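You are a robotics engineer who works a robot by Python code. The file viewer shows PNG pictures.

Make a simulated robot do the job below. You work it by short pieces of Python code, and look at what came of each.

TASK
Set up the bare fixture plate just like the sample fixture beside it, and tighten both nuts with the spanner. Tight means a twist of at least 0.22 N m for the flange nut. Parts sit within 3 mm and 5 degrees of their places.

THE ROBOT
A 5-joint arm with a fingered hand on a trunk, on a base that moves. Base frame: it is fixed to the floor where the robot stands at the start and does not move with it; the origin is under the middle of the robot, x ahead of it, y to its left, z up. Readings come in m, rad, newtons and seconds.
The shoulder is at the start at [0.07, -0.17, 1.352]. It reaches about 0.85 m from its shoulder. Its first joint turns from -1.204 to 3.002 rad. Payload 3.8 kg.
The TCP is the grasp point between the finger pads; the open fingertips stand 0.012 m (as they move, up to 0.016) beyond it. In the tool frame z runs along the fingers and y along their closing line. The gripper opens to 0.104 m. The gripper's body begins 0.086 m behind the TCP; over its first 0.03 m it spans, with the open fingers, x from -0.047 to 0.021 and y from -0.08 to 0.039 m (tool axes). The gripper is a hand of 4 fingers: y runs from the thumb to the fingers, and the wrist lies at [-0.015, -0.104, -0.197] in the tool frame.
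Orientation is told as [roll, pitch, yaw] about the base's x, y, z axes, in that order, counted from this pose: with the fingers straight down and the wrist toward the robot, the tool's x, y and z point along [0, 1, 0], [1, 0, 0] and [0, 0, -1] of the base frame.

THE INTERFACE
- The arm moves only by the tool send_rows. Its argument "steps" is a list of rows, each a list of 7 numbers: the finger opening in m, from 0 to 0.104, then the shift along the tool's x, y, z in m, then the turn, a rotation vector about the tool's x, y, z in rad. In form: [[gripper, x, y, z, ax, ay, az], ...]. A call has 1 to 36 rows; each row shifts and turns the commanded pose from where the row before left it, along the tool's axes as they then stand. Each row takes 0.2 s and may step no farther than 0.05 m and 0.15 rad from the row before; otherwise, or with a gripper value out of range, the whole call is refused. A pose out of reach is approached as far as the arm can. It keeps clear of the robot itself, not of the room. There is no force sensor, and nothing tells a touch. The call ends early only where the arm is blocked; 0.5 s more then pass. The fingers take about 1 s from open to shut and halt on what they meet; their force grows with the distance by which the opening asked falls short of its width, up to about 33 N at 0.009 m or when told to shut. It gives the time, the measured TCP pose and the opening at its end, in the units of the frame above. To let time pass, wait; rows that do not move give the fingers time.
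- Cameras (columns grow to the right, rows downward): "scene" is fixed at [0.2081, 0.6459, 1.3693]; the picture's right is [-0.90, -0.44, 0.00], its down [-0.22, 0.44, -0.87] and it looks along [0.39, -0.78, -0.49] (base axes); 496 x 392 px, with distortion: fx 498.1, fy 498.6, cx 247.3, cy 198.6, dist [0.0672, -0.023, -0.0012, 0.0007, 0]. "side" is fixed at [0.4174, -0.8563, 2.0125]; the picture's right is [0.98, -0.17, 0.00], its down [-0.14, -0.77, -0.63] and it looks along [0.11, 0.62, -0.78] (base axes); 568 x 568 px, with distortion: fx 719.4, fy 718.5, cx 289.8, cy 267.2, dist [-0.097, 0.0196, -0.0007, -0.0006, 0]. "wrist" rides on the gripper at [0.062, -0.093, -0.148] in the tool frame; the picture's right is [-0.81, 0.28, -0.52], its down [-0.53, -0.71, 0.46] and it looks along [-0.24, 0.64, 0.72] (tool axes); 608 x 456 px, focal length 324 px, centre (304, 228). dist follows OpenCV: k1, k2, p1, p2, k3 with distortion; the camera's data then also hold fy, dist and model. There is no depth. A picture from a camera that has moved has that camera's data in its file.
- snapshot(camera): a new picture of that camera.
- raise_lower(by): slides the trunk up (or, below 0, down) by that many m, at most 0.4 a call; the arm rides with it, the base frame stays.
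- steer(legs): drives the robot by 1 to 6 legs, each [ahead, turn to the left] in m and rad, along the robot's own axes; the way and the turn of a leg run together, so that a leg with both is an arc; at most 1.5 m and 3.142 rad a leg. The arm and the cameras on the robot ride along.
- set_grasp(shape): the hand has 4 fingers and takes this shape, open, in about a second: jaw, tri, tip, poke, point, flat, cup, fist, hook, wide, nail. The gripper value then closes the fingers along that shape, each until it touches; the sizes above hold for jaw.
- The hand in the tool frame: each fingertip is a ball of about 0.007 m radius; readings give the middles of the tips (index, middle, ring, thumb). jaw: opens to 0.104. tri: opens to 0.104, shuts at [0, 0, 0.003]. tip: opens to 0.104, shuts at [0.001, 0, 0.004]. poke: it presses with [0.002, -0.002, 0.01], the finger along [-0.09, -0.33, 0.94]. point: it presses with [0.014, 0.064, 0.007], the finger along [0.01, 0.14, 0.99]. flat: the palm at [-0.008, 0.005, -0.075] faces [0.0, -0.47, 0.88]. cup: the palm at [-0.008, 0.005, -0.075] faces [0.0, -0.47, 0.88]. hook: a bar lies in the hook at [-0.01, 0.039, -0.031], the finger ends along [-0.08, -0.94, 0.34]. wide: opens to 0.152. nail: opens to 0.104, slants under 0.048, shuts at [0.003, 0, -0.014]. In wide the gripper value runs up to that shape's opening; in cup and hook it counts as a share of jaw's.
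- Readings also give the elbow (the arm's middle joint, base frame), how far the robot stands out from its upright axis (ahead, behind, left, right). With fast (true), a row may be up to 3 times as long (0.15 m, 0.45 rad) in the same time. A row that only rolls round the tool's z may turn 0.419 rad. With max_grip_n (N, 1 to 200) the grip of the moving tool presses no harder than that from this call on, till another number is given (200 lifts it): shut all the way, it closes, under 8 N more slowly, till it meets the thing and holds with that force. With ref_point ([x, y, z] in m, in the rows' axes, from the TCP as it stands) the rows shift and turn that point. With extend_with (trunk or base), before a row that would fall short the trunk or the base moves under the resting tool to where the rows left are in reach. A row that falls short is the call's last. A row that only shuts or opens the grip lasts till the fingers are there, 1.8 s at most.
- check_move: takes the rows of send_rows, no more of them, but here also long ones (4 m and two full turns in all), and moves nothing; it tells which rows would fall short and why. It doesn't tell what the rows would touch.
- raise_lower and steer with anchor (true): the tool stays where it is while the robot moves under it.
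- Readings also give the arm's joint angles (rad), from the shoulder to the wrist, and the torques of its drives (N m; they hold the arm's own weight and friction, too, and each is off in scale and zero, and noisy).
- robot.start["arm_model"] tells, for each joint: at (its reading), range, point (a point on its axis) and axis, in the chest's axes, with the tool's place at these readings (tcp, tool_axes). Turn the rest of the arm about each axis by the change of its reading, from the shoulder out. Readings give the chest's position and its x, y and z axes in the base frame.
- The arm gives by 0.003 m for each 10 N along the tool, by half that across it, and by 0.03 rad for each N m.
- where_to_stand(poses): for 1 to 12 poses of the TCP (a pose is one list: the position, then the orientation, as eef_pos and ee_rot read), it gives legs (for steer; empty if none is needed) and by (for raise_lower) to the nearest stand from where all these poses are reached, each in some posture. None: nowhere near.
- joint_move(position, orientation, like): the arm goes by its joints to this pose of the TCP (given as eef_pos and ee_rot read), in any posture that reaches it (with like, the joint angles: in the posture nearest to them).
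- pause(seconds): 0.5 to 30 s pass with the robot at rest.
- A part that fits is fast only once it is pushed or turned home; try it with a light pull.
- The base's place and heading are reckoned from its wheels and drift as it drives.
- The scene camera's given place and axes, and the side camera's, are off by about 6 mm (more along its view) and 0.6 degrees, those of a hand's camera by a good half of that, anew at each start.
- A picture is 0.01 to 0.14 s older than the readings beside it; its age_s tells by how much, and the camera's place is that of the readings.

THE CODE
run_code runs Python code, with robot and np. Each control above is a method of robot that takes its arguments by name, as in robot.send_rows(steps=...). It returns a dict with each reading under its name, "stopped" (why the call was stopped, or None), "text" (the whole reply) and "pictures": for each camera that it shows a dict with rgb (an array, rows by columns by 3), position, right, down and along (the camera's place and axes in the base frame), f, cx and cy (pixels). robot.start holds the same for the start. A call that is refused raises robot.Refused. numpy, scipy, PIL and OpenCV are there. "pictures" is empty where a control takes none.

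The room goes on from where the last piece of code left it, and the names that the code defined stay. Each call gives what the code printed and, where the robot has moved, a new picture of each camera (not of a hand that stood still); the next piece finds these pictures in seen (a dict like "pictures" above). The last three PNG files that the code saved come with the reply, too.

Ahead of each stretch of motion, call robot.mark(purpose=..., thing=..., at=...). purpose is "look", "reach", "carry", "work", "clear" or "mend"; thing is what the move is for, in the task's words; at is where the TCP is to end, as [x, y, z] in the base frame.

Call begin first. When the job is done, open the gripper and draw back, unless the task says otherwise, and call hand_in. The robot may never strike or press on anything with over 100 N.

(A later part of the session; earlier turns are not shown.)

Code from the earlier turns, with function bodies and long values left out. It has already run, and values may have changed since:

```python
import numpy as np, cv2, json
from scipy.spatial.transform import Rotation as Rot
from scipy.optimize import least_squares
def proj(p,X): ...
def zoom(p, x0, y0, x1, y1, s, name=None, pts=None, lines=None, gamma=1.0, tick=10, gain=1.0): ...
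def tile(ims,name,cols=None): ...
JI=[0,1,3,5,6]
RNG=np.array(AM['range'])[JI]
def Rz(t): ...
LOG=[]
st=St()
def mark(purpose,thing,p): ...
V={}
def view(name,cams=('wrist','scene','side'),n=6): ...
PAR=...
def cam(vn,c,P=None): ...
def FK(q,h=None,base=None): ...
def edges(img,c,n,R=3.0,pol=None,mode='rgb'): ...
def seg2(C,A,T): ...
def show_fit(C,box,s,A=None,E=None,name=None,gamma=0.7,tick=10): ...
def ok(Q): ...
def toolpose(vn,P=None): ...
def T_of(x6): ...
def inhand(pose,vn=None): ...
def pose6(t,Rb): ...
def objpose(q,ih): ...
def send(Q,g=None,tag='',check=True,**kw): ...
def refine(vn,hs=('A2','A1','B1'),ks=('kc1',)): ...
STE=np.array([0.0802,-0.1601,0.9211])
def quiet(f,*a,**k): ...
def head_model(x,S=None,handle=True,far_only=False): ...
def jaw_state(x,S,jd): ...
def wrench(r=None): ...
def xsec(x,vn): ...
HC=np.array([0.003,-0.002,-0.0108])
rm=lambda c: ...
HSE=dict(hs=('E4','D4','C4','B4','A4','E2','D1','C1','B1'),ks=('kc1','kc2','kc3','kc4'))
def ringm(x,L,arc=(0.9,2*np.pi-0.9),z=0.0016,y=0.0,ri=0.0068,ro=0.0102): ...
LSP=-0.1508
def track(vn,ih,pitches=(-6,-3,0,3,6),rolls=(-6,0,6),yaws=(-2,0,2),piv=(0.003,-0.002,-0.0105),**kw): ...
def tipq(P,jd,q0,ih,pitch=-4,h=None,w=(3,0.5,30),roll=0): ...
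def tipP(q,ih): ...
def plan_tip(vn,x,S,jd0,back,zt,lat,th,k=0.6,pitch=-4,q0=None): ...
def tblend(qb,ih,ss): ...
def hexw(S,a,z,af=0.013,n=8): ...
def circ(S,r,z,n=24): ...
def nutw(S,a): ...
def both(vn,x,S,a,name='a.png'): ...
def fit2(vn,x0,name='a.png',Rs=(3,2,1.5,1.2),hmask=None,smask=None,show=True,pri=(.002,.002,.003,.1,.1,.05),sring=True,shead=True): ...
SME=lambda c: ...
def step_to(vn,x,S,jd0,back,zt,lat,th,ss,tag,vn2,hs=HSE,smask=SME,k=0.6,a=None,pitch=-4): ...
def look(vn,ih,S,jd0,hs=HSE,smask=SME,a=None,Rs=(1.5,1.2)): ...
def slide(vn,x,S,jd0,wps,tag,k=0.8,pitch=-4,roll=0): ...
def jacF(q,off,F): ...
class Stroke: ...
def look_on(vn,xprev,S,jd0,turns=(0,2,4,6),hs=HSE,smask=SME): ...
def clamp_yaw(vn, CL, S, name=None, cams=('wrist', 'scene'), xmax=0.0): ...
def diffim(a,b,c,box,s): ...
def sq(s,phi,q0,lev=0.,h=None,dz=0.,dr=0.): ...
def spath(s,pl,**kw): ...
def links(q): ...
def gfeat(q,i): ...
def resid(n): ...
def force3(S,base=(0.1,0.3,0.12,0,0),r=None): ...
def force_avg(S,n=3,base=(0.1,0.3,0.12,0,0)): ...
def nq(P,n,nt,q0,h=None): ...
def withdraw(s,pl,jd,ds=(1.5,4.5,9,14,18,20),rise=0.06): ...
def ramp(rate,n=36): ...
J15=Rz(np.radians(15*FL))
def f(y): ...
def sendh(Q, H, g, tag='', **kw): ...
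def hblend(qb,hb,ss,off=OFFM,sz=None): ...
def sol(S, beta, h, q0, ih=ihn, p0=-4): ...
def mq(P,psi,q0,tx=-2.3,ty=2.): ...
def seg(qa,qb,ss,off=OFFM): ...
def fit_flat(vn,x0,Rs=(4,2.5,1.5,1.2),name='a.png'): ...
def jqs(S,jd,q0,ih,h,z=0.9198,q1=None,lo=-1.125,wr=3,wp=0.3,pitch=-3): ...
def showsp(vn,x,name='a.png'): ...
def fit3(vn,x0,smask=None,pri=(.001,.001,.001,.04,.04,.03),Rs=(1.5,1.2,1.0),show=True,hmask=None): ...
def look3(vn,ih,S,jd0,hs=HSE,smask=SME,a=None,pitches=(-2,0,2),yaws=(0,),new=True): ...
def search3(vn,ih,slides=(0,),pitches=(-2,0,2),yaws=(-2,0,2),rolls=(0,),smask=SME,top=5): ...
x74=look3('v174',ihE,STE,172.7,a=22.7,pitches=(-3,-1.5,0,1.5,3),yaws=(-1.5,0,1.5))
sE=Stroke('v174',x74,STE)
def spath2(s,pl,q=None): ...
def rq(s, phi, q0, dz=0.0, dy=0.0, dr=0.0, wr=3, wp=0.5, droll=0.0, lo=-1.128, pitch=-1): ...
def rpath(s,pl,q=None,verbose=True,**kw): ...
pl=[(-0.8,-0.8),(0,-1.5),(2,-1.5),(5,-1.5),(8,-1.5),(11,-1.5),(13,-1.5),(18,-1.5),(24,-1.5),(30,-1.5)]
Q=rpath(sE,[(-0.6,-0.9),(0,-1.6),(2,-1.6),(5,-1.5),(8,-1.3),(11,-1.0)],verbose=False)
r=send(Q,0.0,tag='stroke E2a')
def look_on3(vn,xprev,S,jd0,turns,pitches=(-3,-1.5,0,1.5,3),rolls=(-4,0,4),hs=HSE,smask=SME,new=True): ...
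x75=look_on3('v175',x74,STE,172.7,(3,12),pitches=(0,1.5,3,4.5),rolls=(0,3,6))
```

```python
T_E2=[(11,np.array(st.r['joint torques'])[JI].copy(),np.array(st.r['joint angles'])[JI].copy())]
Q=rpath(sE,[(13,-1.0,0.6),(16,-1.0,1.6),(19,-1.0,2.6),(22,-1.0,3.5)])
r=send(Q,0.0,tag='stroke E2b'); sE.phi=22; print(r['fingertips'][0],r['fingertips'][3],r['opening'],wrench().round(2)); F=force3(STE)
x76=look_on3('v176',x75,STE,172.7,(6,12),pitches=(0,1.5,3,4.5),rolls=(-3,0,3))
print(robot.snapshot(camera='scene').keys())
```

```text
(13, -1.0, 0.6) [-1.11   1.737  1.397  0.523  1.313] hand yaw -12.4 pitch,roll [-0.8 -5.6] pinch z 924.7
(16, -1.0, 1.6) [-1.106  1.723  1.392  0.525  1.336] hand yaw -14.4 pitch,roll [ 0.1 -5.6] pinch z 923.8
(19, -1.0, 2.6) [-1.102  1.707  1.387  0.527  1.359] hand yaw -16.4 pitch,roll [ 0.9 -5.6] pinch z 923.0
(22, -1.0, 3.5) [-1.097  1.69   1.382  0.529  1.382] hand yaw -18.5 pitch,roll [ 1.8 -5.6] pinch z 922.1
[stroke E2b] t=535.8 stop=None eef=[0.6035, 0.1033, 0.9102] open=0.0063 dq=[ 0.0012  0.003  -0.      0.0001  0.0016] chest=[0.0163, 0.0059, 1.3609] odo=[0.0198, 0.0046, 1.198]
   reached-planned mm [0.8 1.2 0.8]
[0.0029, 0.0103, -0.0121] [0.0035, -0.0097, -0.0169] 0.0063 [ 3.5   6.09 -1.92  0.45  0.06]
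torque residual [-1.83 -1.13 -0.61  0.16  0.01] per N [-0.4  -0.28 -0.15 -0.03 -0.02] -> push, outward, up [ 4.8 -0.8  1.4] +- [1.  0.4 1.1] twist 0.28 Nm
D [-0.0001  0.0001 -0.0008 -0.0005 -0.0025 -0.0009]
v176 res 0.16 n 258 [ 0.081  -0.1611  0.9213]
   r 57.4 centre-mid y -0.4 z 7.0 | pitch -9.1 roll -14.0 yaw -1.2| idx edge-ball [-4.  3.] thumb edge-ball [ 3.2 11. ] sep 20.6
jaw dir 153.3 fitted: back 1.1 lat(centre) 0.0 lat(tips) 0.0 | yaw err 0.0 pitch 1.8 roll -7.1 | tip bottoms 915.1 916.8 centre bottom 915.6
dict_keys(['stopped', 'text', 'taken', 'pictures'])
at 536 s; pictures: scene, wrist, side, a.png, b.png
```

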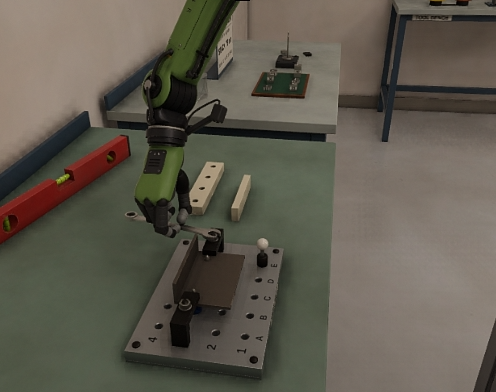

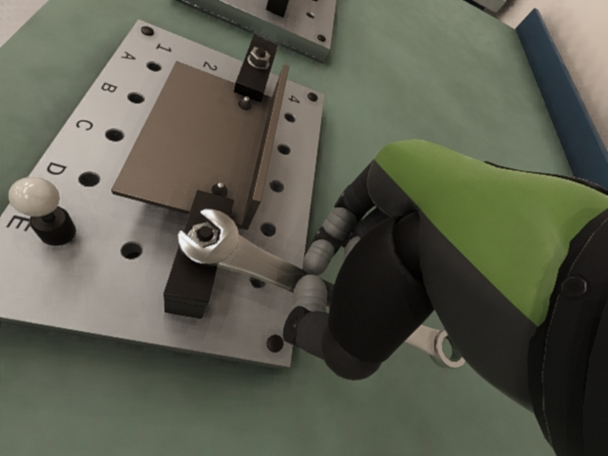

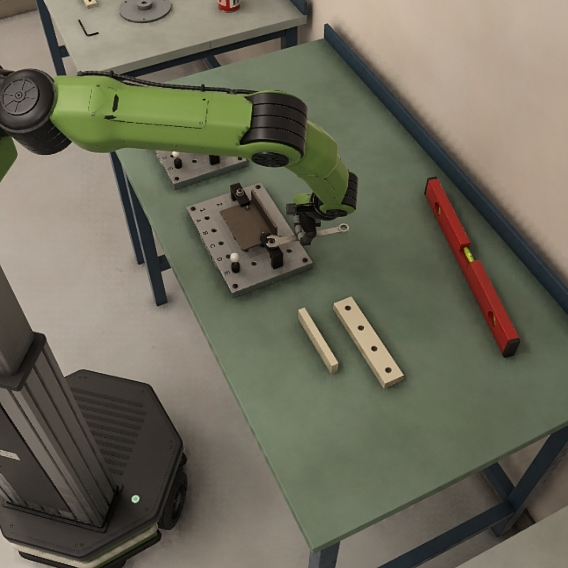

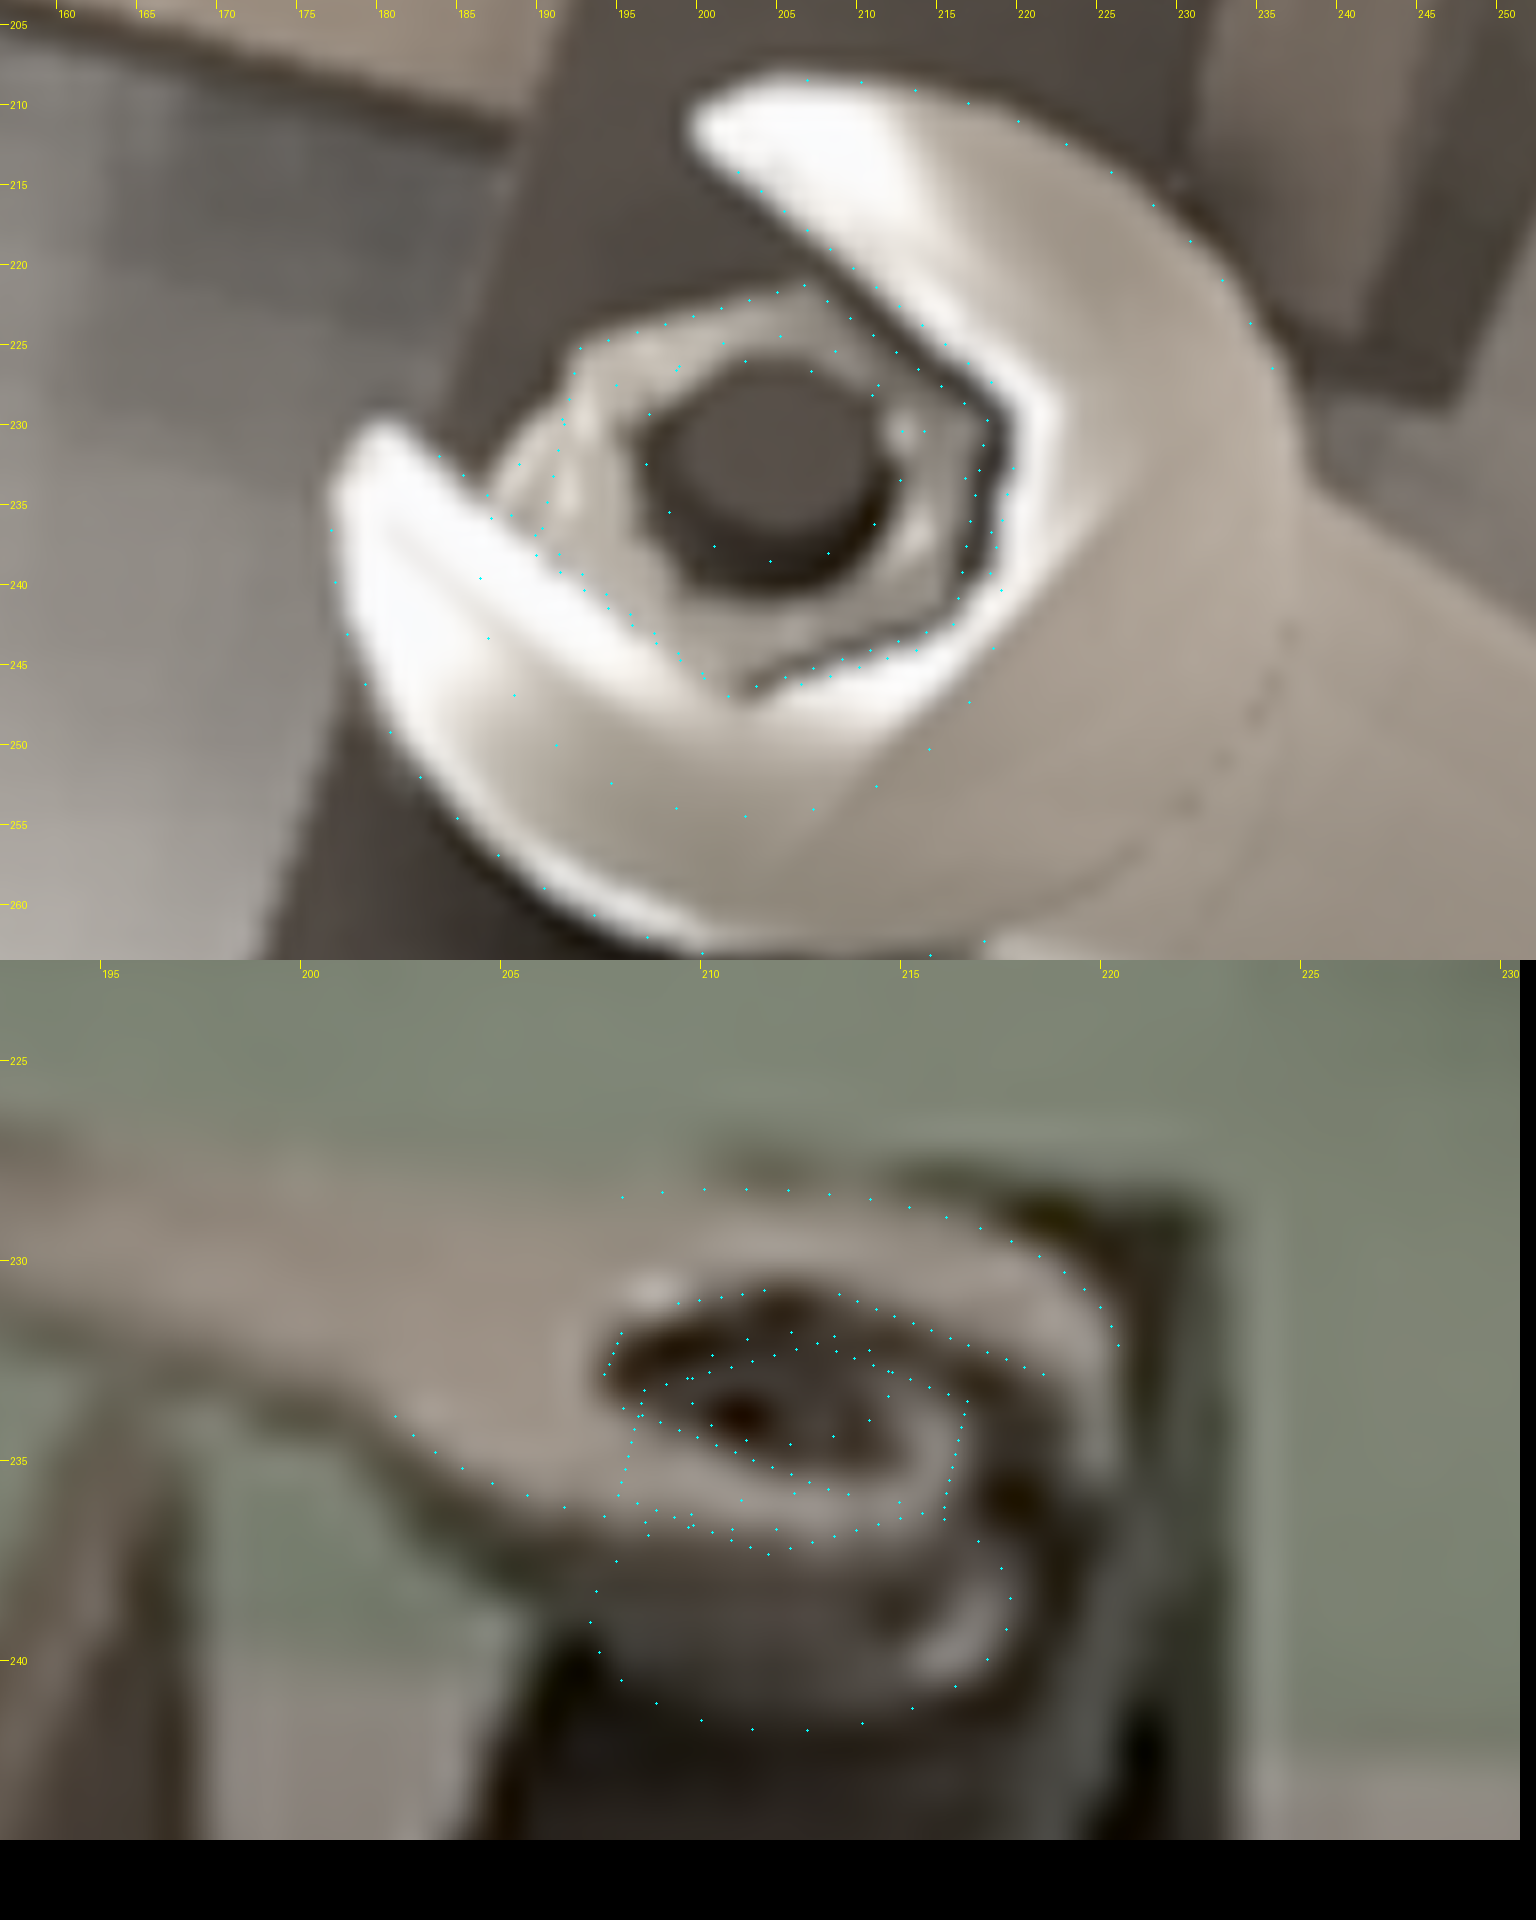

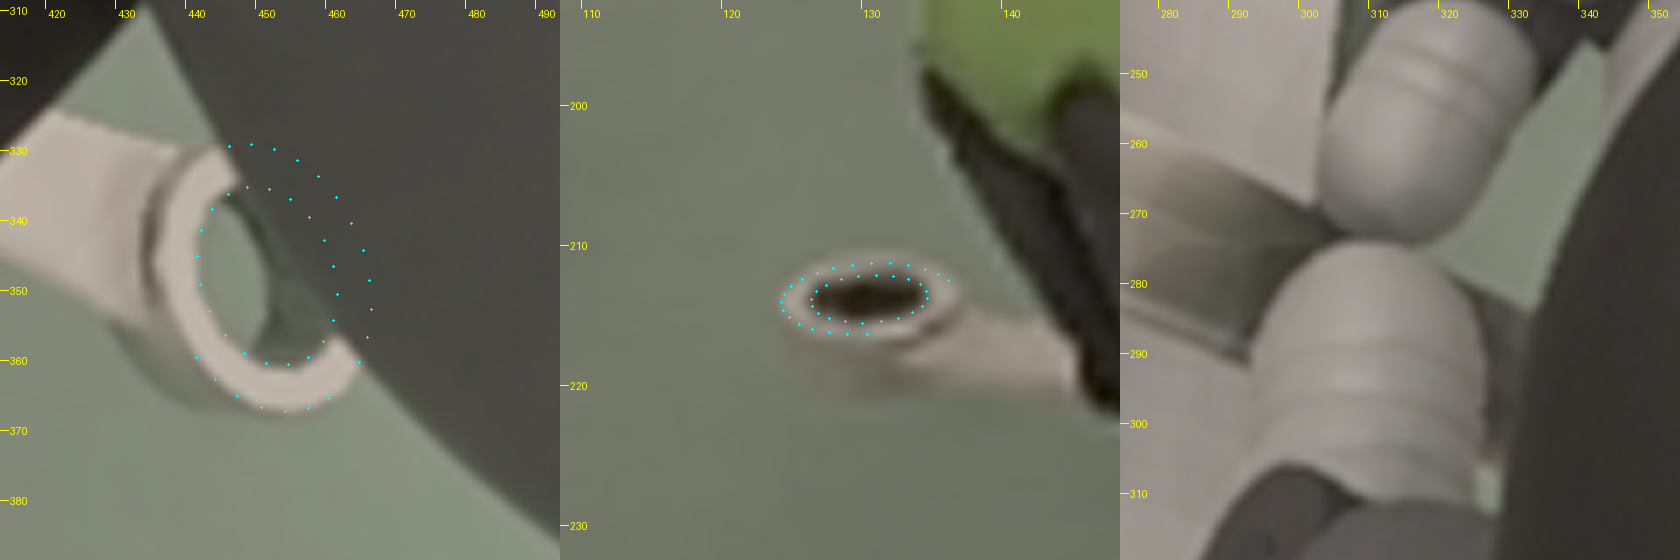

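```python
last=None
for i,e in enumerate(LOG):
    if e['shape']=='nail' and i>95:
        k=(e['opening'],tuple(e['fingertips'][0]),tuple(e['fingertips'][3]))
        if k!=last: print(i,'%-26s'%e['tag'][:26],e['time'],e['opening'],(np.array(e['fingertips'][0])*1000).round(1),(np.array(e['fingertips'][3])*1000).round(1))
        last=k
ims=[]
for vn in ('v174','v175','v176'):
    for c,hw,s in (('wrist',45,7),('scene',22,14),('side',22,14)):
        C=cam(vn,c); p,R=toolpose(vn); u,w=proj(C,p+R@HC)[0].round().astype(int); ims.append(zoom(C,u-hw,w-hw,u+hw,w+hw,s,gamma=.6))
tile(ims,'a.png',3)
```

```text
107 nail                       253.2 0.099 [ 0.3 58.   2.4] [  0.6 -58.5   2.2]
108 steer                      257.7 0.0979 [-0.2 58.2  1.5] [  0.1 -60.3   0.8]
109 over nut2                  269.6 0.0269 [  2.2  21.4 -13.9] [  2.3 -21.2 -15.4]
111 nails down                 272.9 0.0273 [  2.2  21.4 -13.9] [  2.3 -21.2 -15.4]
112 nails down                 273.6 0.0274 [  2.2  21.4 -13.9] [  2.3 -21.2 -15.4]
113 nail nut2                  274.3 0.0171 [  3.1  13.  -13.8] [  3.4 -15.7 -15.3]
114 lift nut2                  275.4 0.0109 [  3.7  11.8 -13.1] [  3.5 -15.6 -15.7]
116 draw in                    282.2 0.0104 [  3.7  11.8 -13.1] [  3.3 -14.5 -14.1]
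117 steer                      285.7 0.0108 [  3.1  12.4 -13.6] [  1.8 -14.6 -14.5]
119 on stud E                  288.4 0.0108 [  2.6  10.9 -14.3] [  1.8 -14.6 -14.5]
120 start thread               291.4 0.0087 [  2.7  11.  -13.1] [  2.  -14.2 -15.6]
121 let go                     292.5 0.0222 [  2.7  18.9 -13.3] [  2.  -19.7 -15.4]
122 twist E1                   297.8 0.0086 [  3.5  10.4 -14.4] [  3.6 -13.5 -15.8]
123 open                       299.1 0.0219 [  2.4  18.  -13.1] [  3.3 -19.5 -15.3]
124 nut2 twist                 305.2 0.0217 [  2.4  18.  -13.1] [  3.3 -19.5 -15.3]
125 nut2 twist                 311.1 0.0216 [  2.3  17.7 -13.6] [  1.7 -18.9 -13.4]
126 nut2 twist                 317.2 0.0222 [  2.2  19.2 -12.5] [  1.7 -18.9 -13.4]
127 nut2 twist                 323.1 0.0233 [  3.2  19.5 -14.4] [  1.7 -18.9 -13.4]
128 nut2 twist                 329.0 0.0225 [  2.5  19.4 -14.4] [  1.7 -18.9 -13.4]
129 nut2 twist                 334.7 0.0219 [  1.9  18.6 -14. ] [  1.7 -18.9 -13.4]
130 nut2 twist                 340.5 0.0214 [  1.5  17.6 -13. ] [  1.7 -18.9 -13.4]
131 nut2 twist                 346.4 0.0226 [  2.4  19.1 -14.4] [  1.7 -18.9 -13.4]
132 nut2 twist                 352.1 0.0224 [  1.9  19.5 -13.7] [  3.8 -19.1 -16. ]
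133 nut2 twist                 358.2 0.0214 [  2.6  18.6 -13.3] [  1.9 -18.8 -15.3]
134 nut2 twist                 364.1 0.0227 [  2.1  18.6 -14.3] [  1.9 -18.8 -15.3]
135 nut2 twist                 369.8 0.022 [  2.7  18.3 -13. ] [  1.5 -18.7 -15.7]
136 nut2 twist                 375.3 0.0209 [  2.   17.9 -13.2] [  1.6 -19.6 -14.8]
137 nut2 twist                 380.9 0.0221 [  3.4  18.8 -12.6] [  1.6 -19.6 -14.8]
138 nut2 twist                 386.6 0.0223 [  2.3  19.5 -13.8] [  1.6 -19.6 -14.8]
139 nut2 twist                 392.7 0.0227 [  3.7  18.6 -13.8] [  1.6 -19.6 -14.8]
140 nut2 twist                 398.4 0.0218 [  3.2  17.6 -12.9] [  1.6 -19.6 -14.8]
141 to the spanner             402.3 0.0273 [  2.7  21.8 -13. ] [  2.6 -21.9 -15. ]
143 down to the spanner        407.4 0.0276 [  1.5  20.8 -13.6] [  2.6 -21.9 -15. ]
144 nails on the bench         407.8 0.0278 [  2.3  20.6 -14.2] [  2.6 -21.9 -15. ]
145 pinch the spanner          408.5 0.0174 [  2.9  14.6 -14.3] [  3.2 -16.8 -15.4]
146 close on the handle        409.5 0.0076 [  3.7   9.2 -14. ] [  2.8 -14.1 -15.5]
147 lift the spanner           410.9 0.0048 [  3.8   7.1 -14.4] [  2.4 -13.6 -14. ]
148 set the spanner flat       412.4 0.0243 [  3.8  17.3 -14.1] [  1.8 -21.8 -15. ]
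149 nails on the bench         413.1 0.0271 [  1.8  21.3 -12.8] [  2.  -21.3 -14.8]
150 pinch the spanner          414.8 0.0085 [  3.8  10.1 -14.1] [  3.5 -13.3 -16.5]
151 lift the spanner           416.1 0.0055 [  3.4   8.3 -14.4] [  3.  -13.8 -14.3]
152 seat the handle            417.2 0.0058 [  4.4   9.5 -13.6] [  2.7 -13.4 -16.3]
153 lift the spanner           418.9 0.0056 [  3.1   9.1 -12.9] [  2.3 -12.7 -15.3]
154 lay it flat                421.8 0.0284 [  1.6  22.2 -14.2] [  2.4 -21.3 -15.3]
159 nail                       429.3 0.0905 [ 0.6 58.3  1.9] [  0.  -59.2   1.2]
160 nails on the bench         433.1 0.0239 [  2.9  16.7 -13.9] [  2.7 -17.3 -16.2]
161 pinch the spanner          434.4 0.0089 [  3.6  10.  -14. ] [  2.7 -12.8 -15.6]
162 lift the spanner           436.0 0.0049 [  3.7   8.  -12.7] [  1.6 -13.8 -14.4]
163 lift the spanner           437.9 0.0041 [  4.1   8.3 -13. ] [  1.6 -13.8 -14.4]
165 to the bridge              442.1 0.0038 [  2.2   9.1 -12.4] [  3.2 -12.9 -14.6]
166 lay it on the bridge       443.8 0.0044 [  2.2   9.1 -12.4] [  2.3 -13.4 -15.6]
167 let go                     446.0 0.0288 [  1.2  22.4 -12.4] [  2.7 -23.  -14.5]
174 nail                       460.5 0.0986 [ 0.9 57.6  3.5] [  0.6 -58.4   1.9]
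175 down beside the handle     462.6 0.0229 [  2.8  16.4 -13.4] [  2.9 -20.3 -15.3]
176 pinch the spanner          463.9 0.0068 [  2.5  10.  -12.3] [  2.2 -14.4 -15. ]
177 lift the spanner           465.1 0.006 [  4.1   9.6 -13. ] [  1.2 -14.  -14.8]
179 trunk                      468.8 0.0058 [  3.1  10.8 -13.4] [  3.1 -12.8 -14.8]
180 to the E3 nut              472.4 0.0056 [  3.    8.7 -13. ] [  1.8 -14.  -15.5]
183 jaw onto the nut           478.2 0.0056 [  4.8   8.3 -13.2] [  1.8 -14.  -15.5]
184 level the spanner          480.1 0.0 [  5.1   3.3 -14. ] [  3.5  -8.2 -14.8]
185 tilt to the spanner        482.3 0.0237 [  2.8  20.1 -12.9] [  2.2 -19.9 -15.1]
189 shut on the handle         488.9 0.0075 [  4.5   8.8 -12.8] [  3.1 -13.9 -15.7]
190 ease and go deeper         490.2 0.0138 [  3.   13.5 -13.8] [  2.5 -14.8 -15.2]
191 shut                       491.3 0.0083 [  3.9   9.9 -14.2] [  2.2 -14.  -14.9]
192 lift the spanner           492.8 0.0076 [  4.2  10.2 -12.8] [  2.8 -11.7 -16. ]
193 level over nut E           496.2 0.0068 [  4.2  10.2 -12.8] [  3.1 -12.7 -15. ]
196 slide on                   500.4 0.0069 [  4.2  10.2 -12.8] [  3.1 -12.7 -15. ]
199 stroke                     504.5 0.0071 [  3.1  11.6 -13.1] [  4.3 -13.1 -14.8]
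200 stroke                     505.8 0.0075 [  3.2  11.5 -12.3] [  3.5 -13.3 -14.2]
201 stroke                     507.1 0.0081 [  3.   12.  -13.4] [  3.5 -13.3 -14.2]
207 jaw off                    511.1 0.0001 [  3.5   5.6 -14.7] [  2.3  -8.8 -15.2]
208 over the spanner           512.8 0.0207 [  1.6  18.6 -13.2] [  2.1 -17.5 -15.8]
210 draw the spanner clear     517.7 0.0076 [  3.1  10.4 -12.8] [  3.1 -13.  -14.9]
211 to the balance point       520.3 0.0201 [  2.8  17.3 -13.7] [  3.3 -17.1 -15.2]
212 shut                       521.2 0.0118 [  3.7  11.  -14.4] [  3.4 -14.2 -17. ]
213 lift the spanner           522.9 0.0074 [  3.4   9.4 -14.4] [  3.4 -12.9 -14.8]
214 trunk                      524.8 0.007 [  3.1   9.6 -13. ] [  1.5 -13.6 -14.3]
217 slide on E (2nd)           529.1 0.007 [  2.9  10.7 -13.7] [  2.8 -13.1 -14.5]
218 tips over the flange       530.1 0.0067 [  2.9  10.3 -12.1] [  2.8 -13.1 -14.5]
220 home on E (2nd)            533.0 0.0073 [  2.9  10.3 -12.1] [  2.9 -14.1 -14.7]
221 stroke E2a                 534.6 0.0071 [  2.9  10.3 -12.1] [  1.7 -12.5 -15. ]
222 stroke E2b                 535.8 0.0063 [  2.9  10.3 -12.1] [  3.5  -9.7 -16.9]
at 536 s; pictures: a.png
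```

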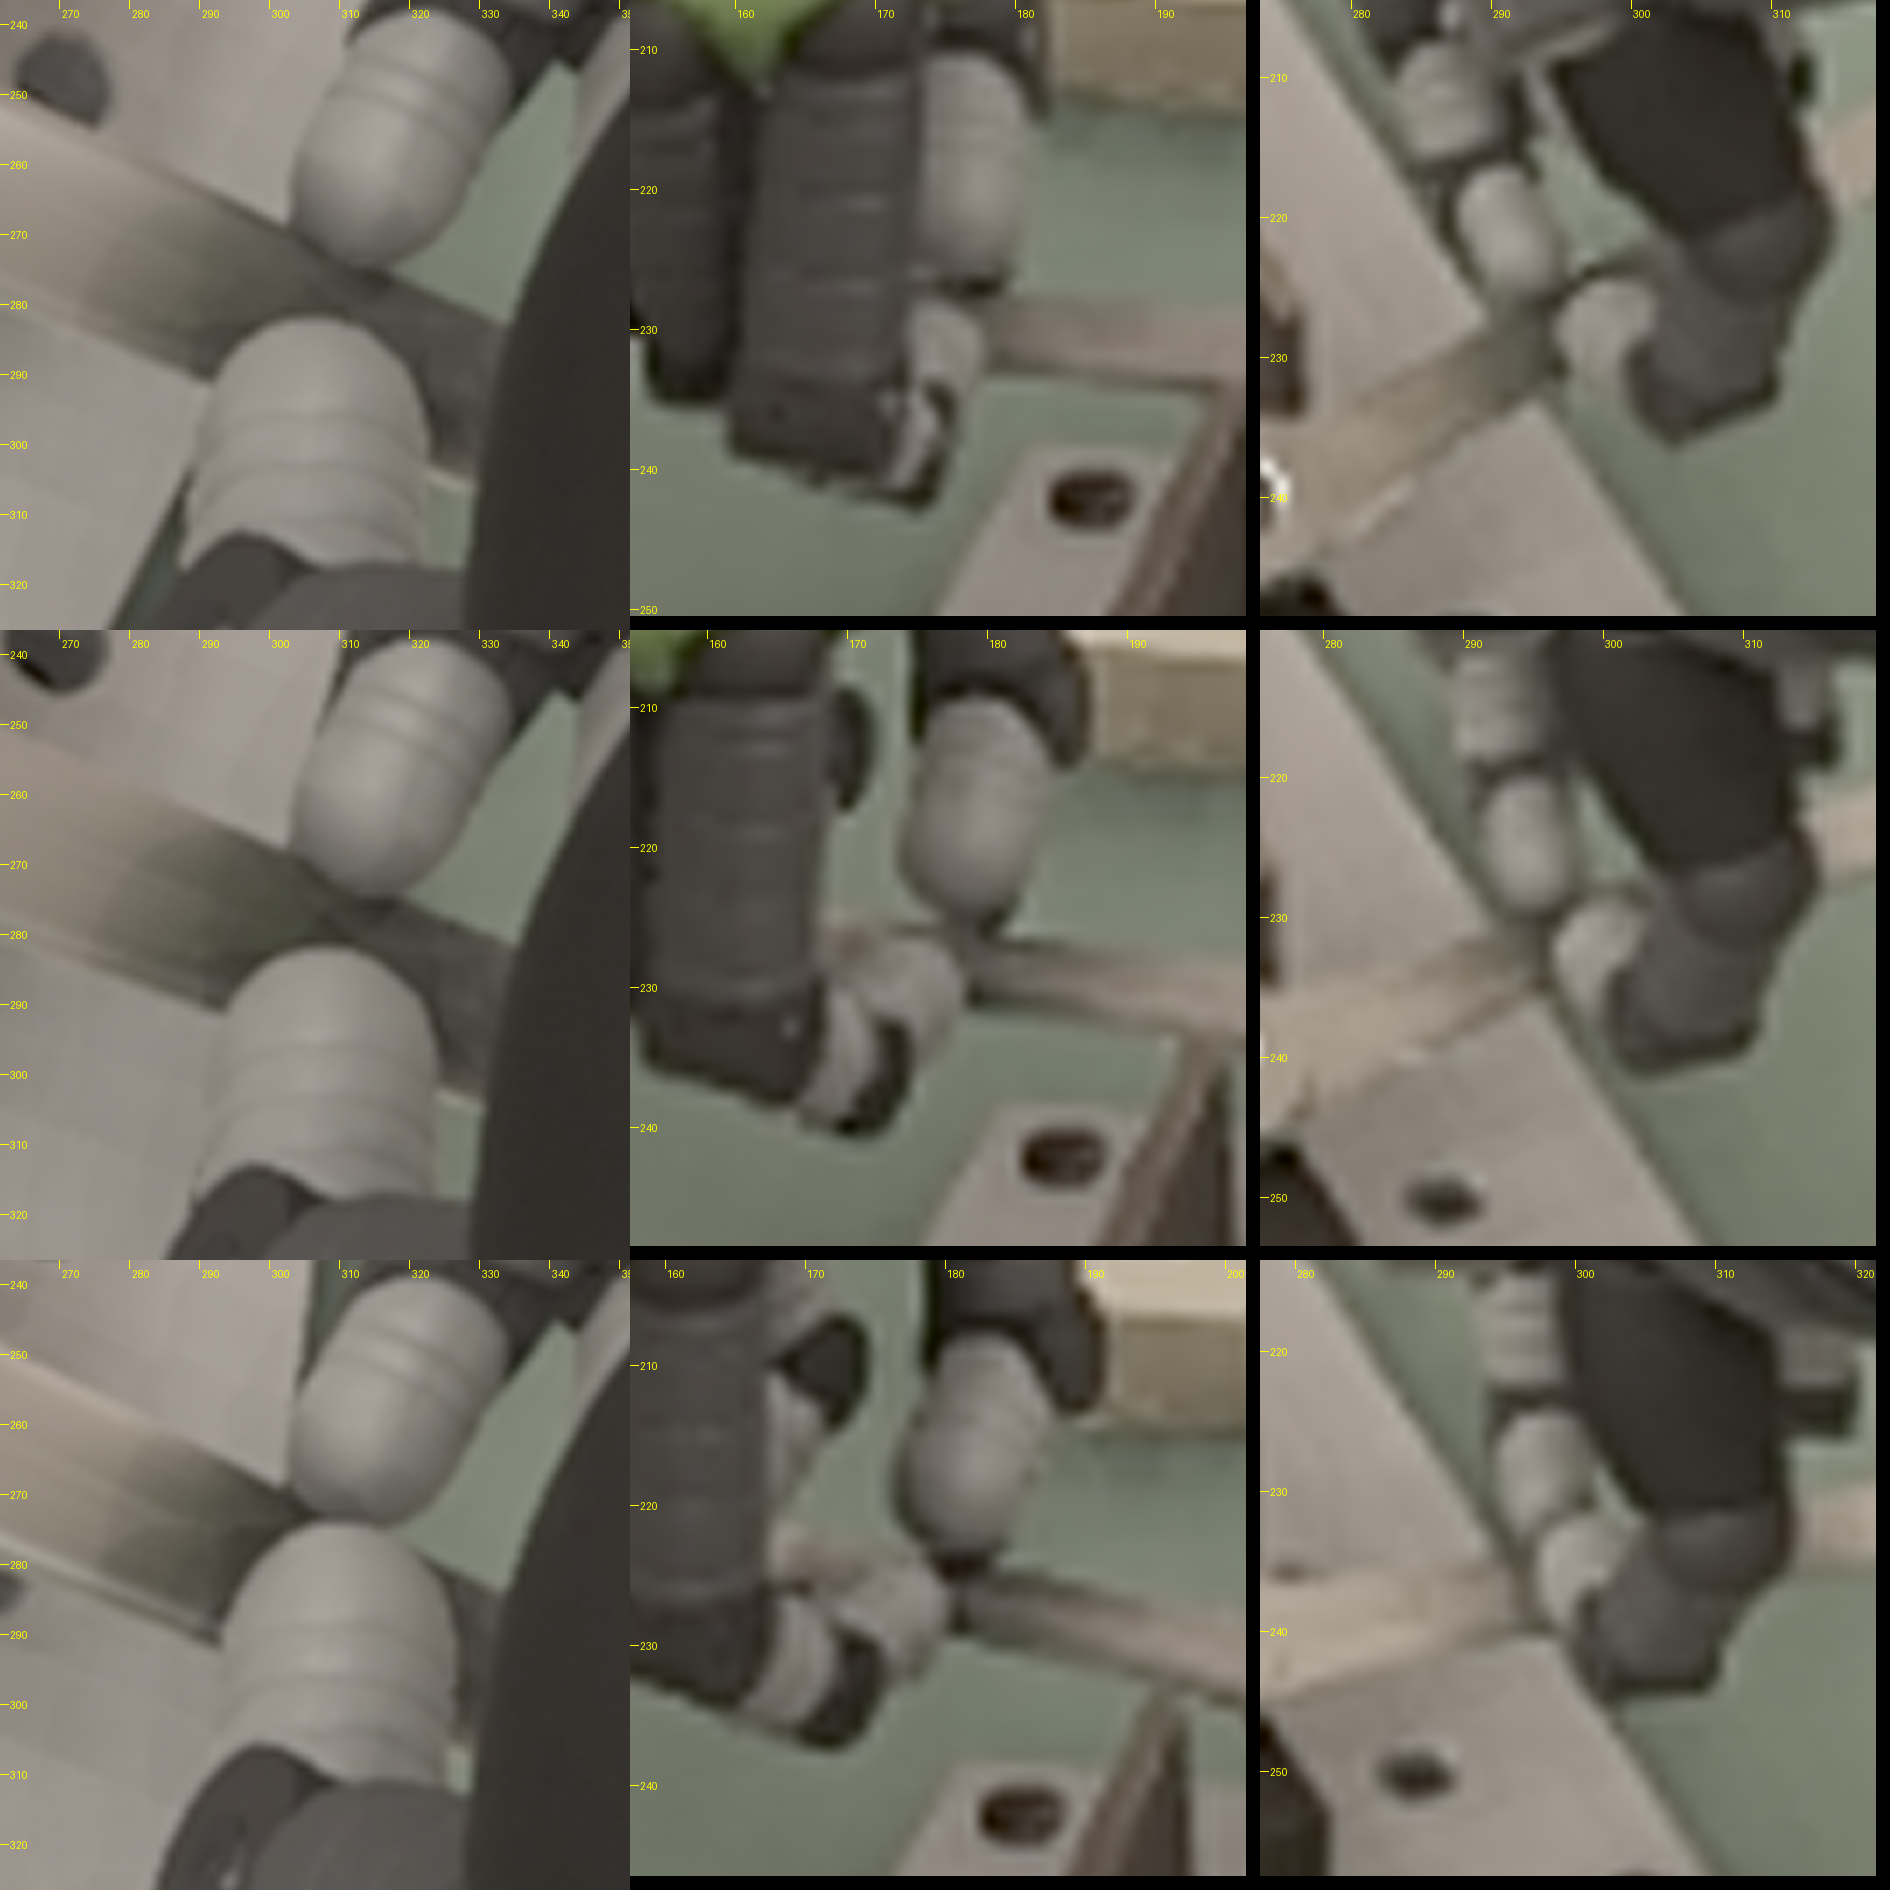

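```python
IDX=np.array([0.003,0.0045,-0.0095])
class Push:
    def __init__(s,vn,x,S,pt=IDX):
        s.S=S; s.pt=np.array(pt); s.ih=inhand(x,vn); s.q0=st.q.copy(); s.h0=st.h; p,R=FK(st.q); s.P=p+R@s.pt; s.R0=R; pr,Rr=toolpose(vn); s.Pm=pr+Rr@s.pt
        s.C=np.r_[S[:2],0]+(s.P-s.Pm)*[1,1,0]; s.r=np.linalg.norm((s.P-s.C)[:2]); s.M0=R@s.ih[1]
    def q(s,phi,q0,dz=0.,droll=0.,dy=0.,dr=0.,wr=3,wp=0.3,lo=-1.128):
        Z=Rz(-np.radians(phi)); d=Z@(s.P-s.C); d[:2]*=1+dr/1000/s.r; P=s.C+d+[0,0,dz/1000]; y0=np.arctan2(s.M0[1,0],s.M0[0,0]); p0,r0=np.degrees(np.arcsin(s.M0[2,:2]))
        def ang(q):
            p,R=FK(q); M=R@s.ih[1]; return p+R@s.pt,np.degrees([(np.arctan2(M[1,0],M[0,0])-y0+np.radians(phi-dy)+np.pi)%(2*np.pi)-np.pi,np.arcsin(M[2,0]),np.arcsin(M[2,1])])-[0,p0,r0]
        def f(q): t,a=ang(q); return np.r_[(t-P)*3000,a[0]*10,a[1]*wp*0.1,(a[2]-droll)*wr*0.1]
        L=RNG[:,0]+.02; L[0]=lo; q=least_squares(f,np.clip(q0,L+1e-4,RNG[:,1]-.03),bounds=(L,RNG[:,1]-.02),xtol=1e-11,ftol=1e-11).x; s.a=ang(q)[1]; return q
    def path(s,pl,q=None,verbose=True,**kw):
        q=st.q if q is None else q; Q=[]
        for w in pl:
            q=s.q(w[0],q,*w[1:],**kw); Q.append(q)
            if verbose: print(w,q.round(3),'hand d pitch, roll',s.a[1:].round(1))
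        return np.array(Q)
pE=Push('v176',x76,STE); print(pE.r)
Q=pE.path([(2,0),(4,0),(6,0),(8,0),(10,0,-4),(12,0,-8),(12,0,-8,5),(8,0,-8,5),(4,0,-8,0)])
for k in sorted(V):
    n='x'+k[2:] if k[1:].isdigit() and len(k)==4 else None
    if n and n in globals() and 148<=int(k[1:])<=162:
        try: print(k,xsec(globals()[n],k))
        except Exception as e: pass
```

```text
0.05917969750567393
(2, 0) [-1.095  1.68   1.376  0.535  1.413] hand d pitch, roll [ 1. -0.]
(4, 0) [-1.092  1.67   1.369  0.541  1.443] hand d pitch, roll [ 2.1 -0. ]
(6, 0) [-1.089  1.659  1.363  0.548  1.473] hand d pitch, roll [ 3.1 -0. ]
(8, 0) [-1.086  1.648  1.356  0.554  1.502] hand d pitch, roll [ 4.2 -0. ]
(10, 0, -4) [-1.033  1.568  1.345  0.577  1.473] hand d pitch, roll [ 5. -4.]
(12, 0, -8) [-0.981  1.489  1.321  0.614  1.451] hand d pitch, roll [ 6.4 -8. ]
(12, 0, -8, 5) [-0.996  1.513  1.328  0.615  1.37 ] hand d pitch, roll [ 3.4 -8. ]
(8, 0, -8, 5) [-1.002  1.534  1.345  0.598  1.301] hand d pitch, roll [ 0.5 -8. ]
(4, 0, -8, 0) [-0.996  1.534  1.357  0.576  1.317] hand d pitch, roll [ 0.5 -8. ]
v148 r 60.8 centre-mid y -1.2 z 5.7 | pitch -10.7 roll 9.8 yaw 1.2| idx edge-ball [-6.   5.4] thumb edge-ball [3.7 6. ] sep 22.9
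v149 r 61.6 centre-mid y -1.8 z 3.1 | pitch -11.1 roll 10.2 yaw 0.0| idx edge-ball [-9.5  3.5] thumb edge-ball [5.8 2.6] sep 28.3
v150 r 61.5 centre-mid y 2.1 z 6.4 | pitch -10.3 roll 13.3 yaw -0.3| idx edge-ball [-3.4  7.5] thumb edge-ball [7.6 5.2] sep 24.0
v151 r 60.2 centre-mid y 2.6 z 7.3 | pitch -9.0 roll 26.9 yaw -2.4| idx edge-ball [-2.5  8.7] thumb edge-ball [7.6 5.9] sep 22.2
v152 r 60.3 centre-mid y -0.4 z 4.2 | pitch -9.4 roll 26.4 yaw -1.1| idx edge-ball [-5.5  5.5] thumb edge-ball [4.6 2.9] sep 22.2
v153 r 61.0 centre-mid y -1.1 z 3.4 | pitch -5.0 roll 23.4 yaw 3.2| idx edge-ball [-6.5  5. ] thumb edge-ball [4.4 1.9] sep 23.0
v154 r 61.1 centre-mid y -0.8 z 3.9 | pitch -5.3 roll 23.4 yaw 3.5| idx edge-ball [-6.2  5.5] thumb edge-ball [4.6 2.4] sep 23.0
v155 r 61.0 centre-mid y -1.0 z 3.7 | pitch -5.0 roll 23.5 yaw 3.4| idx edge-ball [-6.4  5.2] thumb edge-ball [4.4 2.2] sep 23.0
v156 r 61.2 centre-mid y -1.0 z 3.2 | pitch -3.7 roll 23.7 yaw 3.6| idx edge-ball [-6.5  4.7] thumb edge-ball [4.4 1.6] sep 23.0
v157 r 61.1 centre-mid y -1.3 z 3.3 | pitch -2.9 roll 23.8 yaw 3.8| idx edge-ball [-6.7  4.9] thumb edge-ball [4.2 1.7] sep 23.0
v158 r 60.6 centre-mid y -1.1 z 4.1 | pitch -5.8 roll 23.1 yaw 10.0| idx edge-ball [-6.7  5.6] thumb edge-ball [4.4 2.6] sep 23.0
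v159 r 60.7 centre-mid y -1.6 z 4.0 | pitch -7.6 roll 22.2 yaw 13.2| idx edge-ball [-8.1  5.6] thumb edge-ball [4.9 2.3] sep 24.8
v160 r 60.4 centre-mid y -1.6 z 3.2 | pitch -8.2 roll 19.7 yaw 15.6| idx edge-ball [-8.1  4.5] thumb edge-ball [4.9 1.9] sep 24.9
v161 r 60.1 centre-mid y -1.5 z 3.9 | pitch -9.1 roll 18.1 yaw 18.0| idx edge-ball [-8.3  5.6] thumb edge-ball [5.3 2.3] sep 25.3
v162 r 55.8 centre-mid y -65.2 z 41.9 | pitch -0.2 roll 25.5 yaw -17.9| idx edge-ball [-66.8  44.5] thumb edge-ball [-63.7  39.3] sep 14.5
at 536 s; pictures: none, as the robot has not moved
```

```python
Q=pE.path([(1.5,0,0,1),(3.5,0,0,2),(5.5,0,0,3),(7,0,0,3.5)])
r=send(Q,0.0,tag='stroke E2c'); print(r['fingertips'][0],r['fingertips'][3],r['opening'],wrench().round(2)); F=force3(STE)
x77=look_on3('v177',x76,STE,172.7,(0,8),pitches=(-1.5,0,1.5,3),rolls=(-3,0,3))
```

```text
(1.5, 0, 0, 1) [-1.098  1.686  1.377  0.535  1.39 ] hand d pitch, roll [ 0.4 -0. ]
(3.5, 0, 0, 2) [-1.097  1.68   1.371  0.543  1.405] hand d pitch, roll [ 1. -0.]
(5.5, 0, 0, 3) [-1.097  1.674  1.365  0.551  1.42 ] hand d pitch, roll [ 1.7 -0. ]
(7, 0, 0, 3.5) [-1.096  1.668  1.36   0.557  1.435] hand d pitch, roll [ 2.3 -0. ]
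[stroke E2c] t=536.9 stop=None eef=[0.6055, 0.0962, 0.9119] open=0.0063 dq=[ 0.003  -0.0033 -0.0021  0.0049 -0.0037] chest=[0.0164, 0.0064, 1.3608] odo=[0.0198, 0.0047, 1.198]
   reached-planned mm [0.2 0.  0.4]
[0.0042, 0.0097, -0.0138] [0.0035, -0.0097, -0.0169] 0.0063 [ 3.62  5.9  -2.28  0.3  -0.02]
torque residual [-1.33 -1.46 -0.95 -0.01 -0.07] per N [-0.42 -0.29 -0.1  -0.   -0.01] -> push, outward, up [4.8 0.6 1.1] +- [1.  0.4 1.1] twist 0.28 Nm
D [ 0.0005  0.0006 -0.0006  0.     -0.0032 -0.0015]
v177 res 0.20 n 264 [ 0.0809 -0.1614  0.9211]
   r 57.0 centre-mid y 0.3 z 8.2 | pitch -10.8 roll -14.6 yaw 2.6| idx edge-ball [-3.   4.9] thumb edge-ball [ 3.7 11.4] sep 19.7
jaw dir 146.2 fitted: back 1.2 lat(centre) 0.2 lat(tips) 0.2 | yaw err 0.0 pitch 2.1 roll -7.2 | tip bottoms 915.0 916.7 centre bottom 915.5
at 537 s; pictures: scene, wrist, side, a.png, b.png
```

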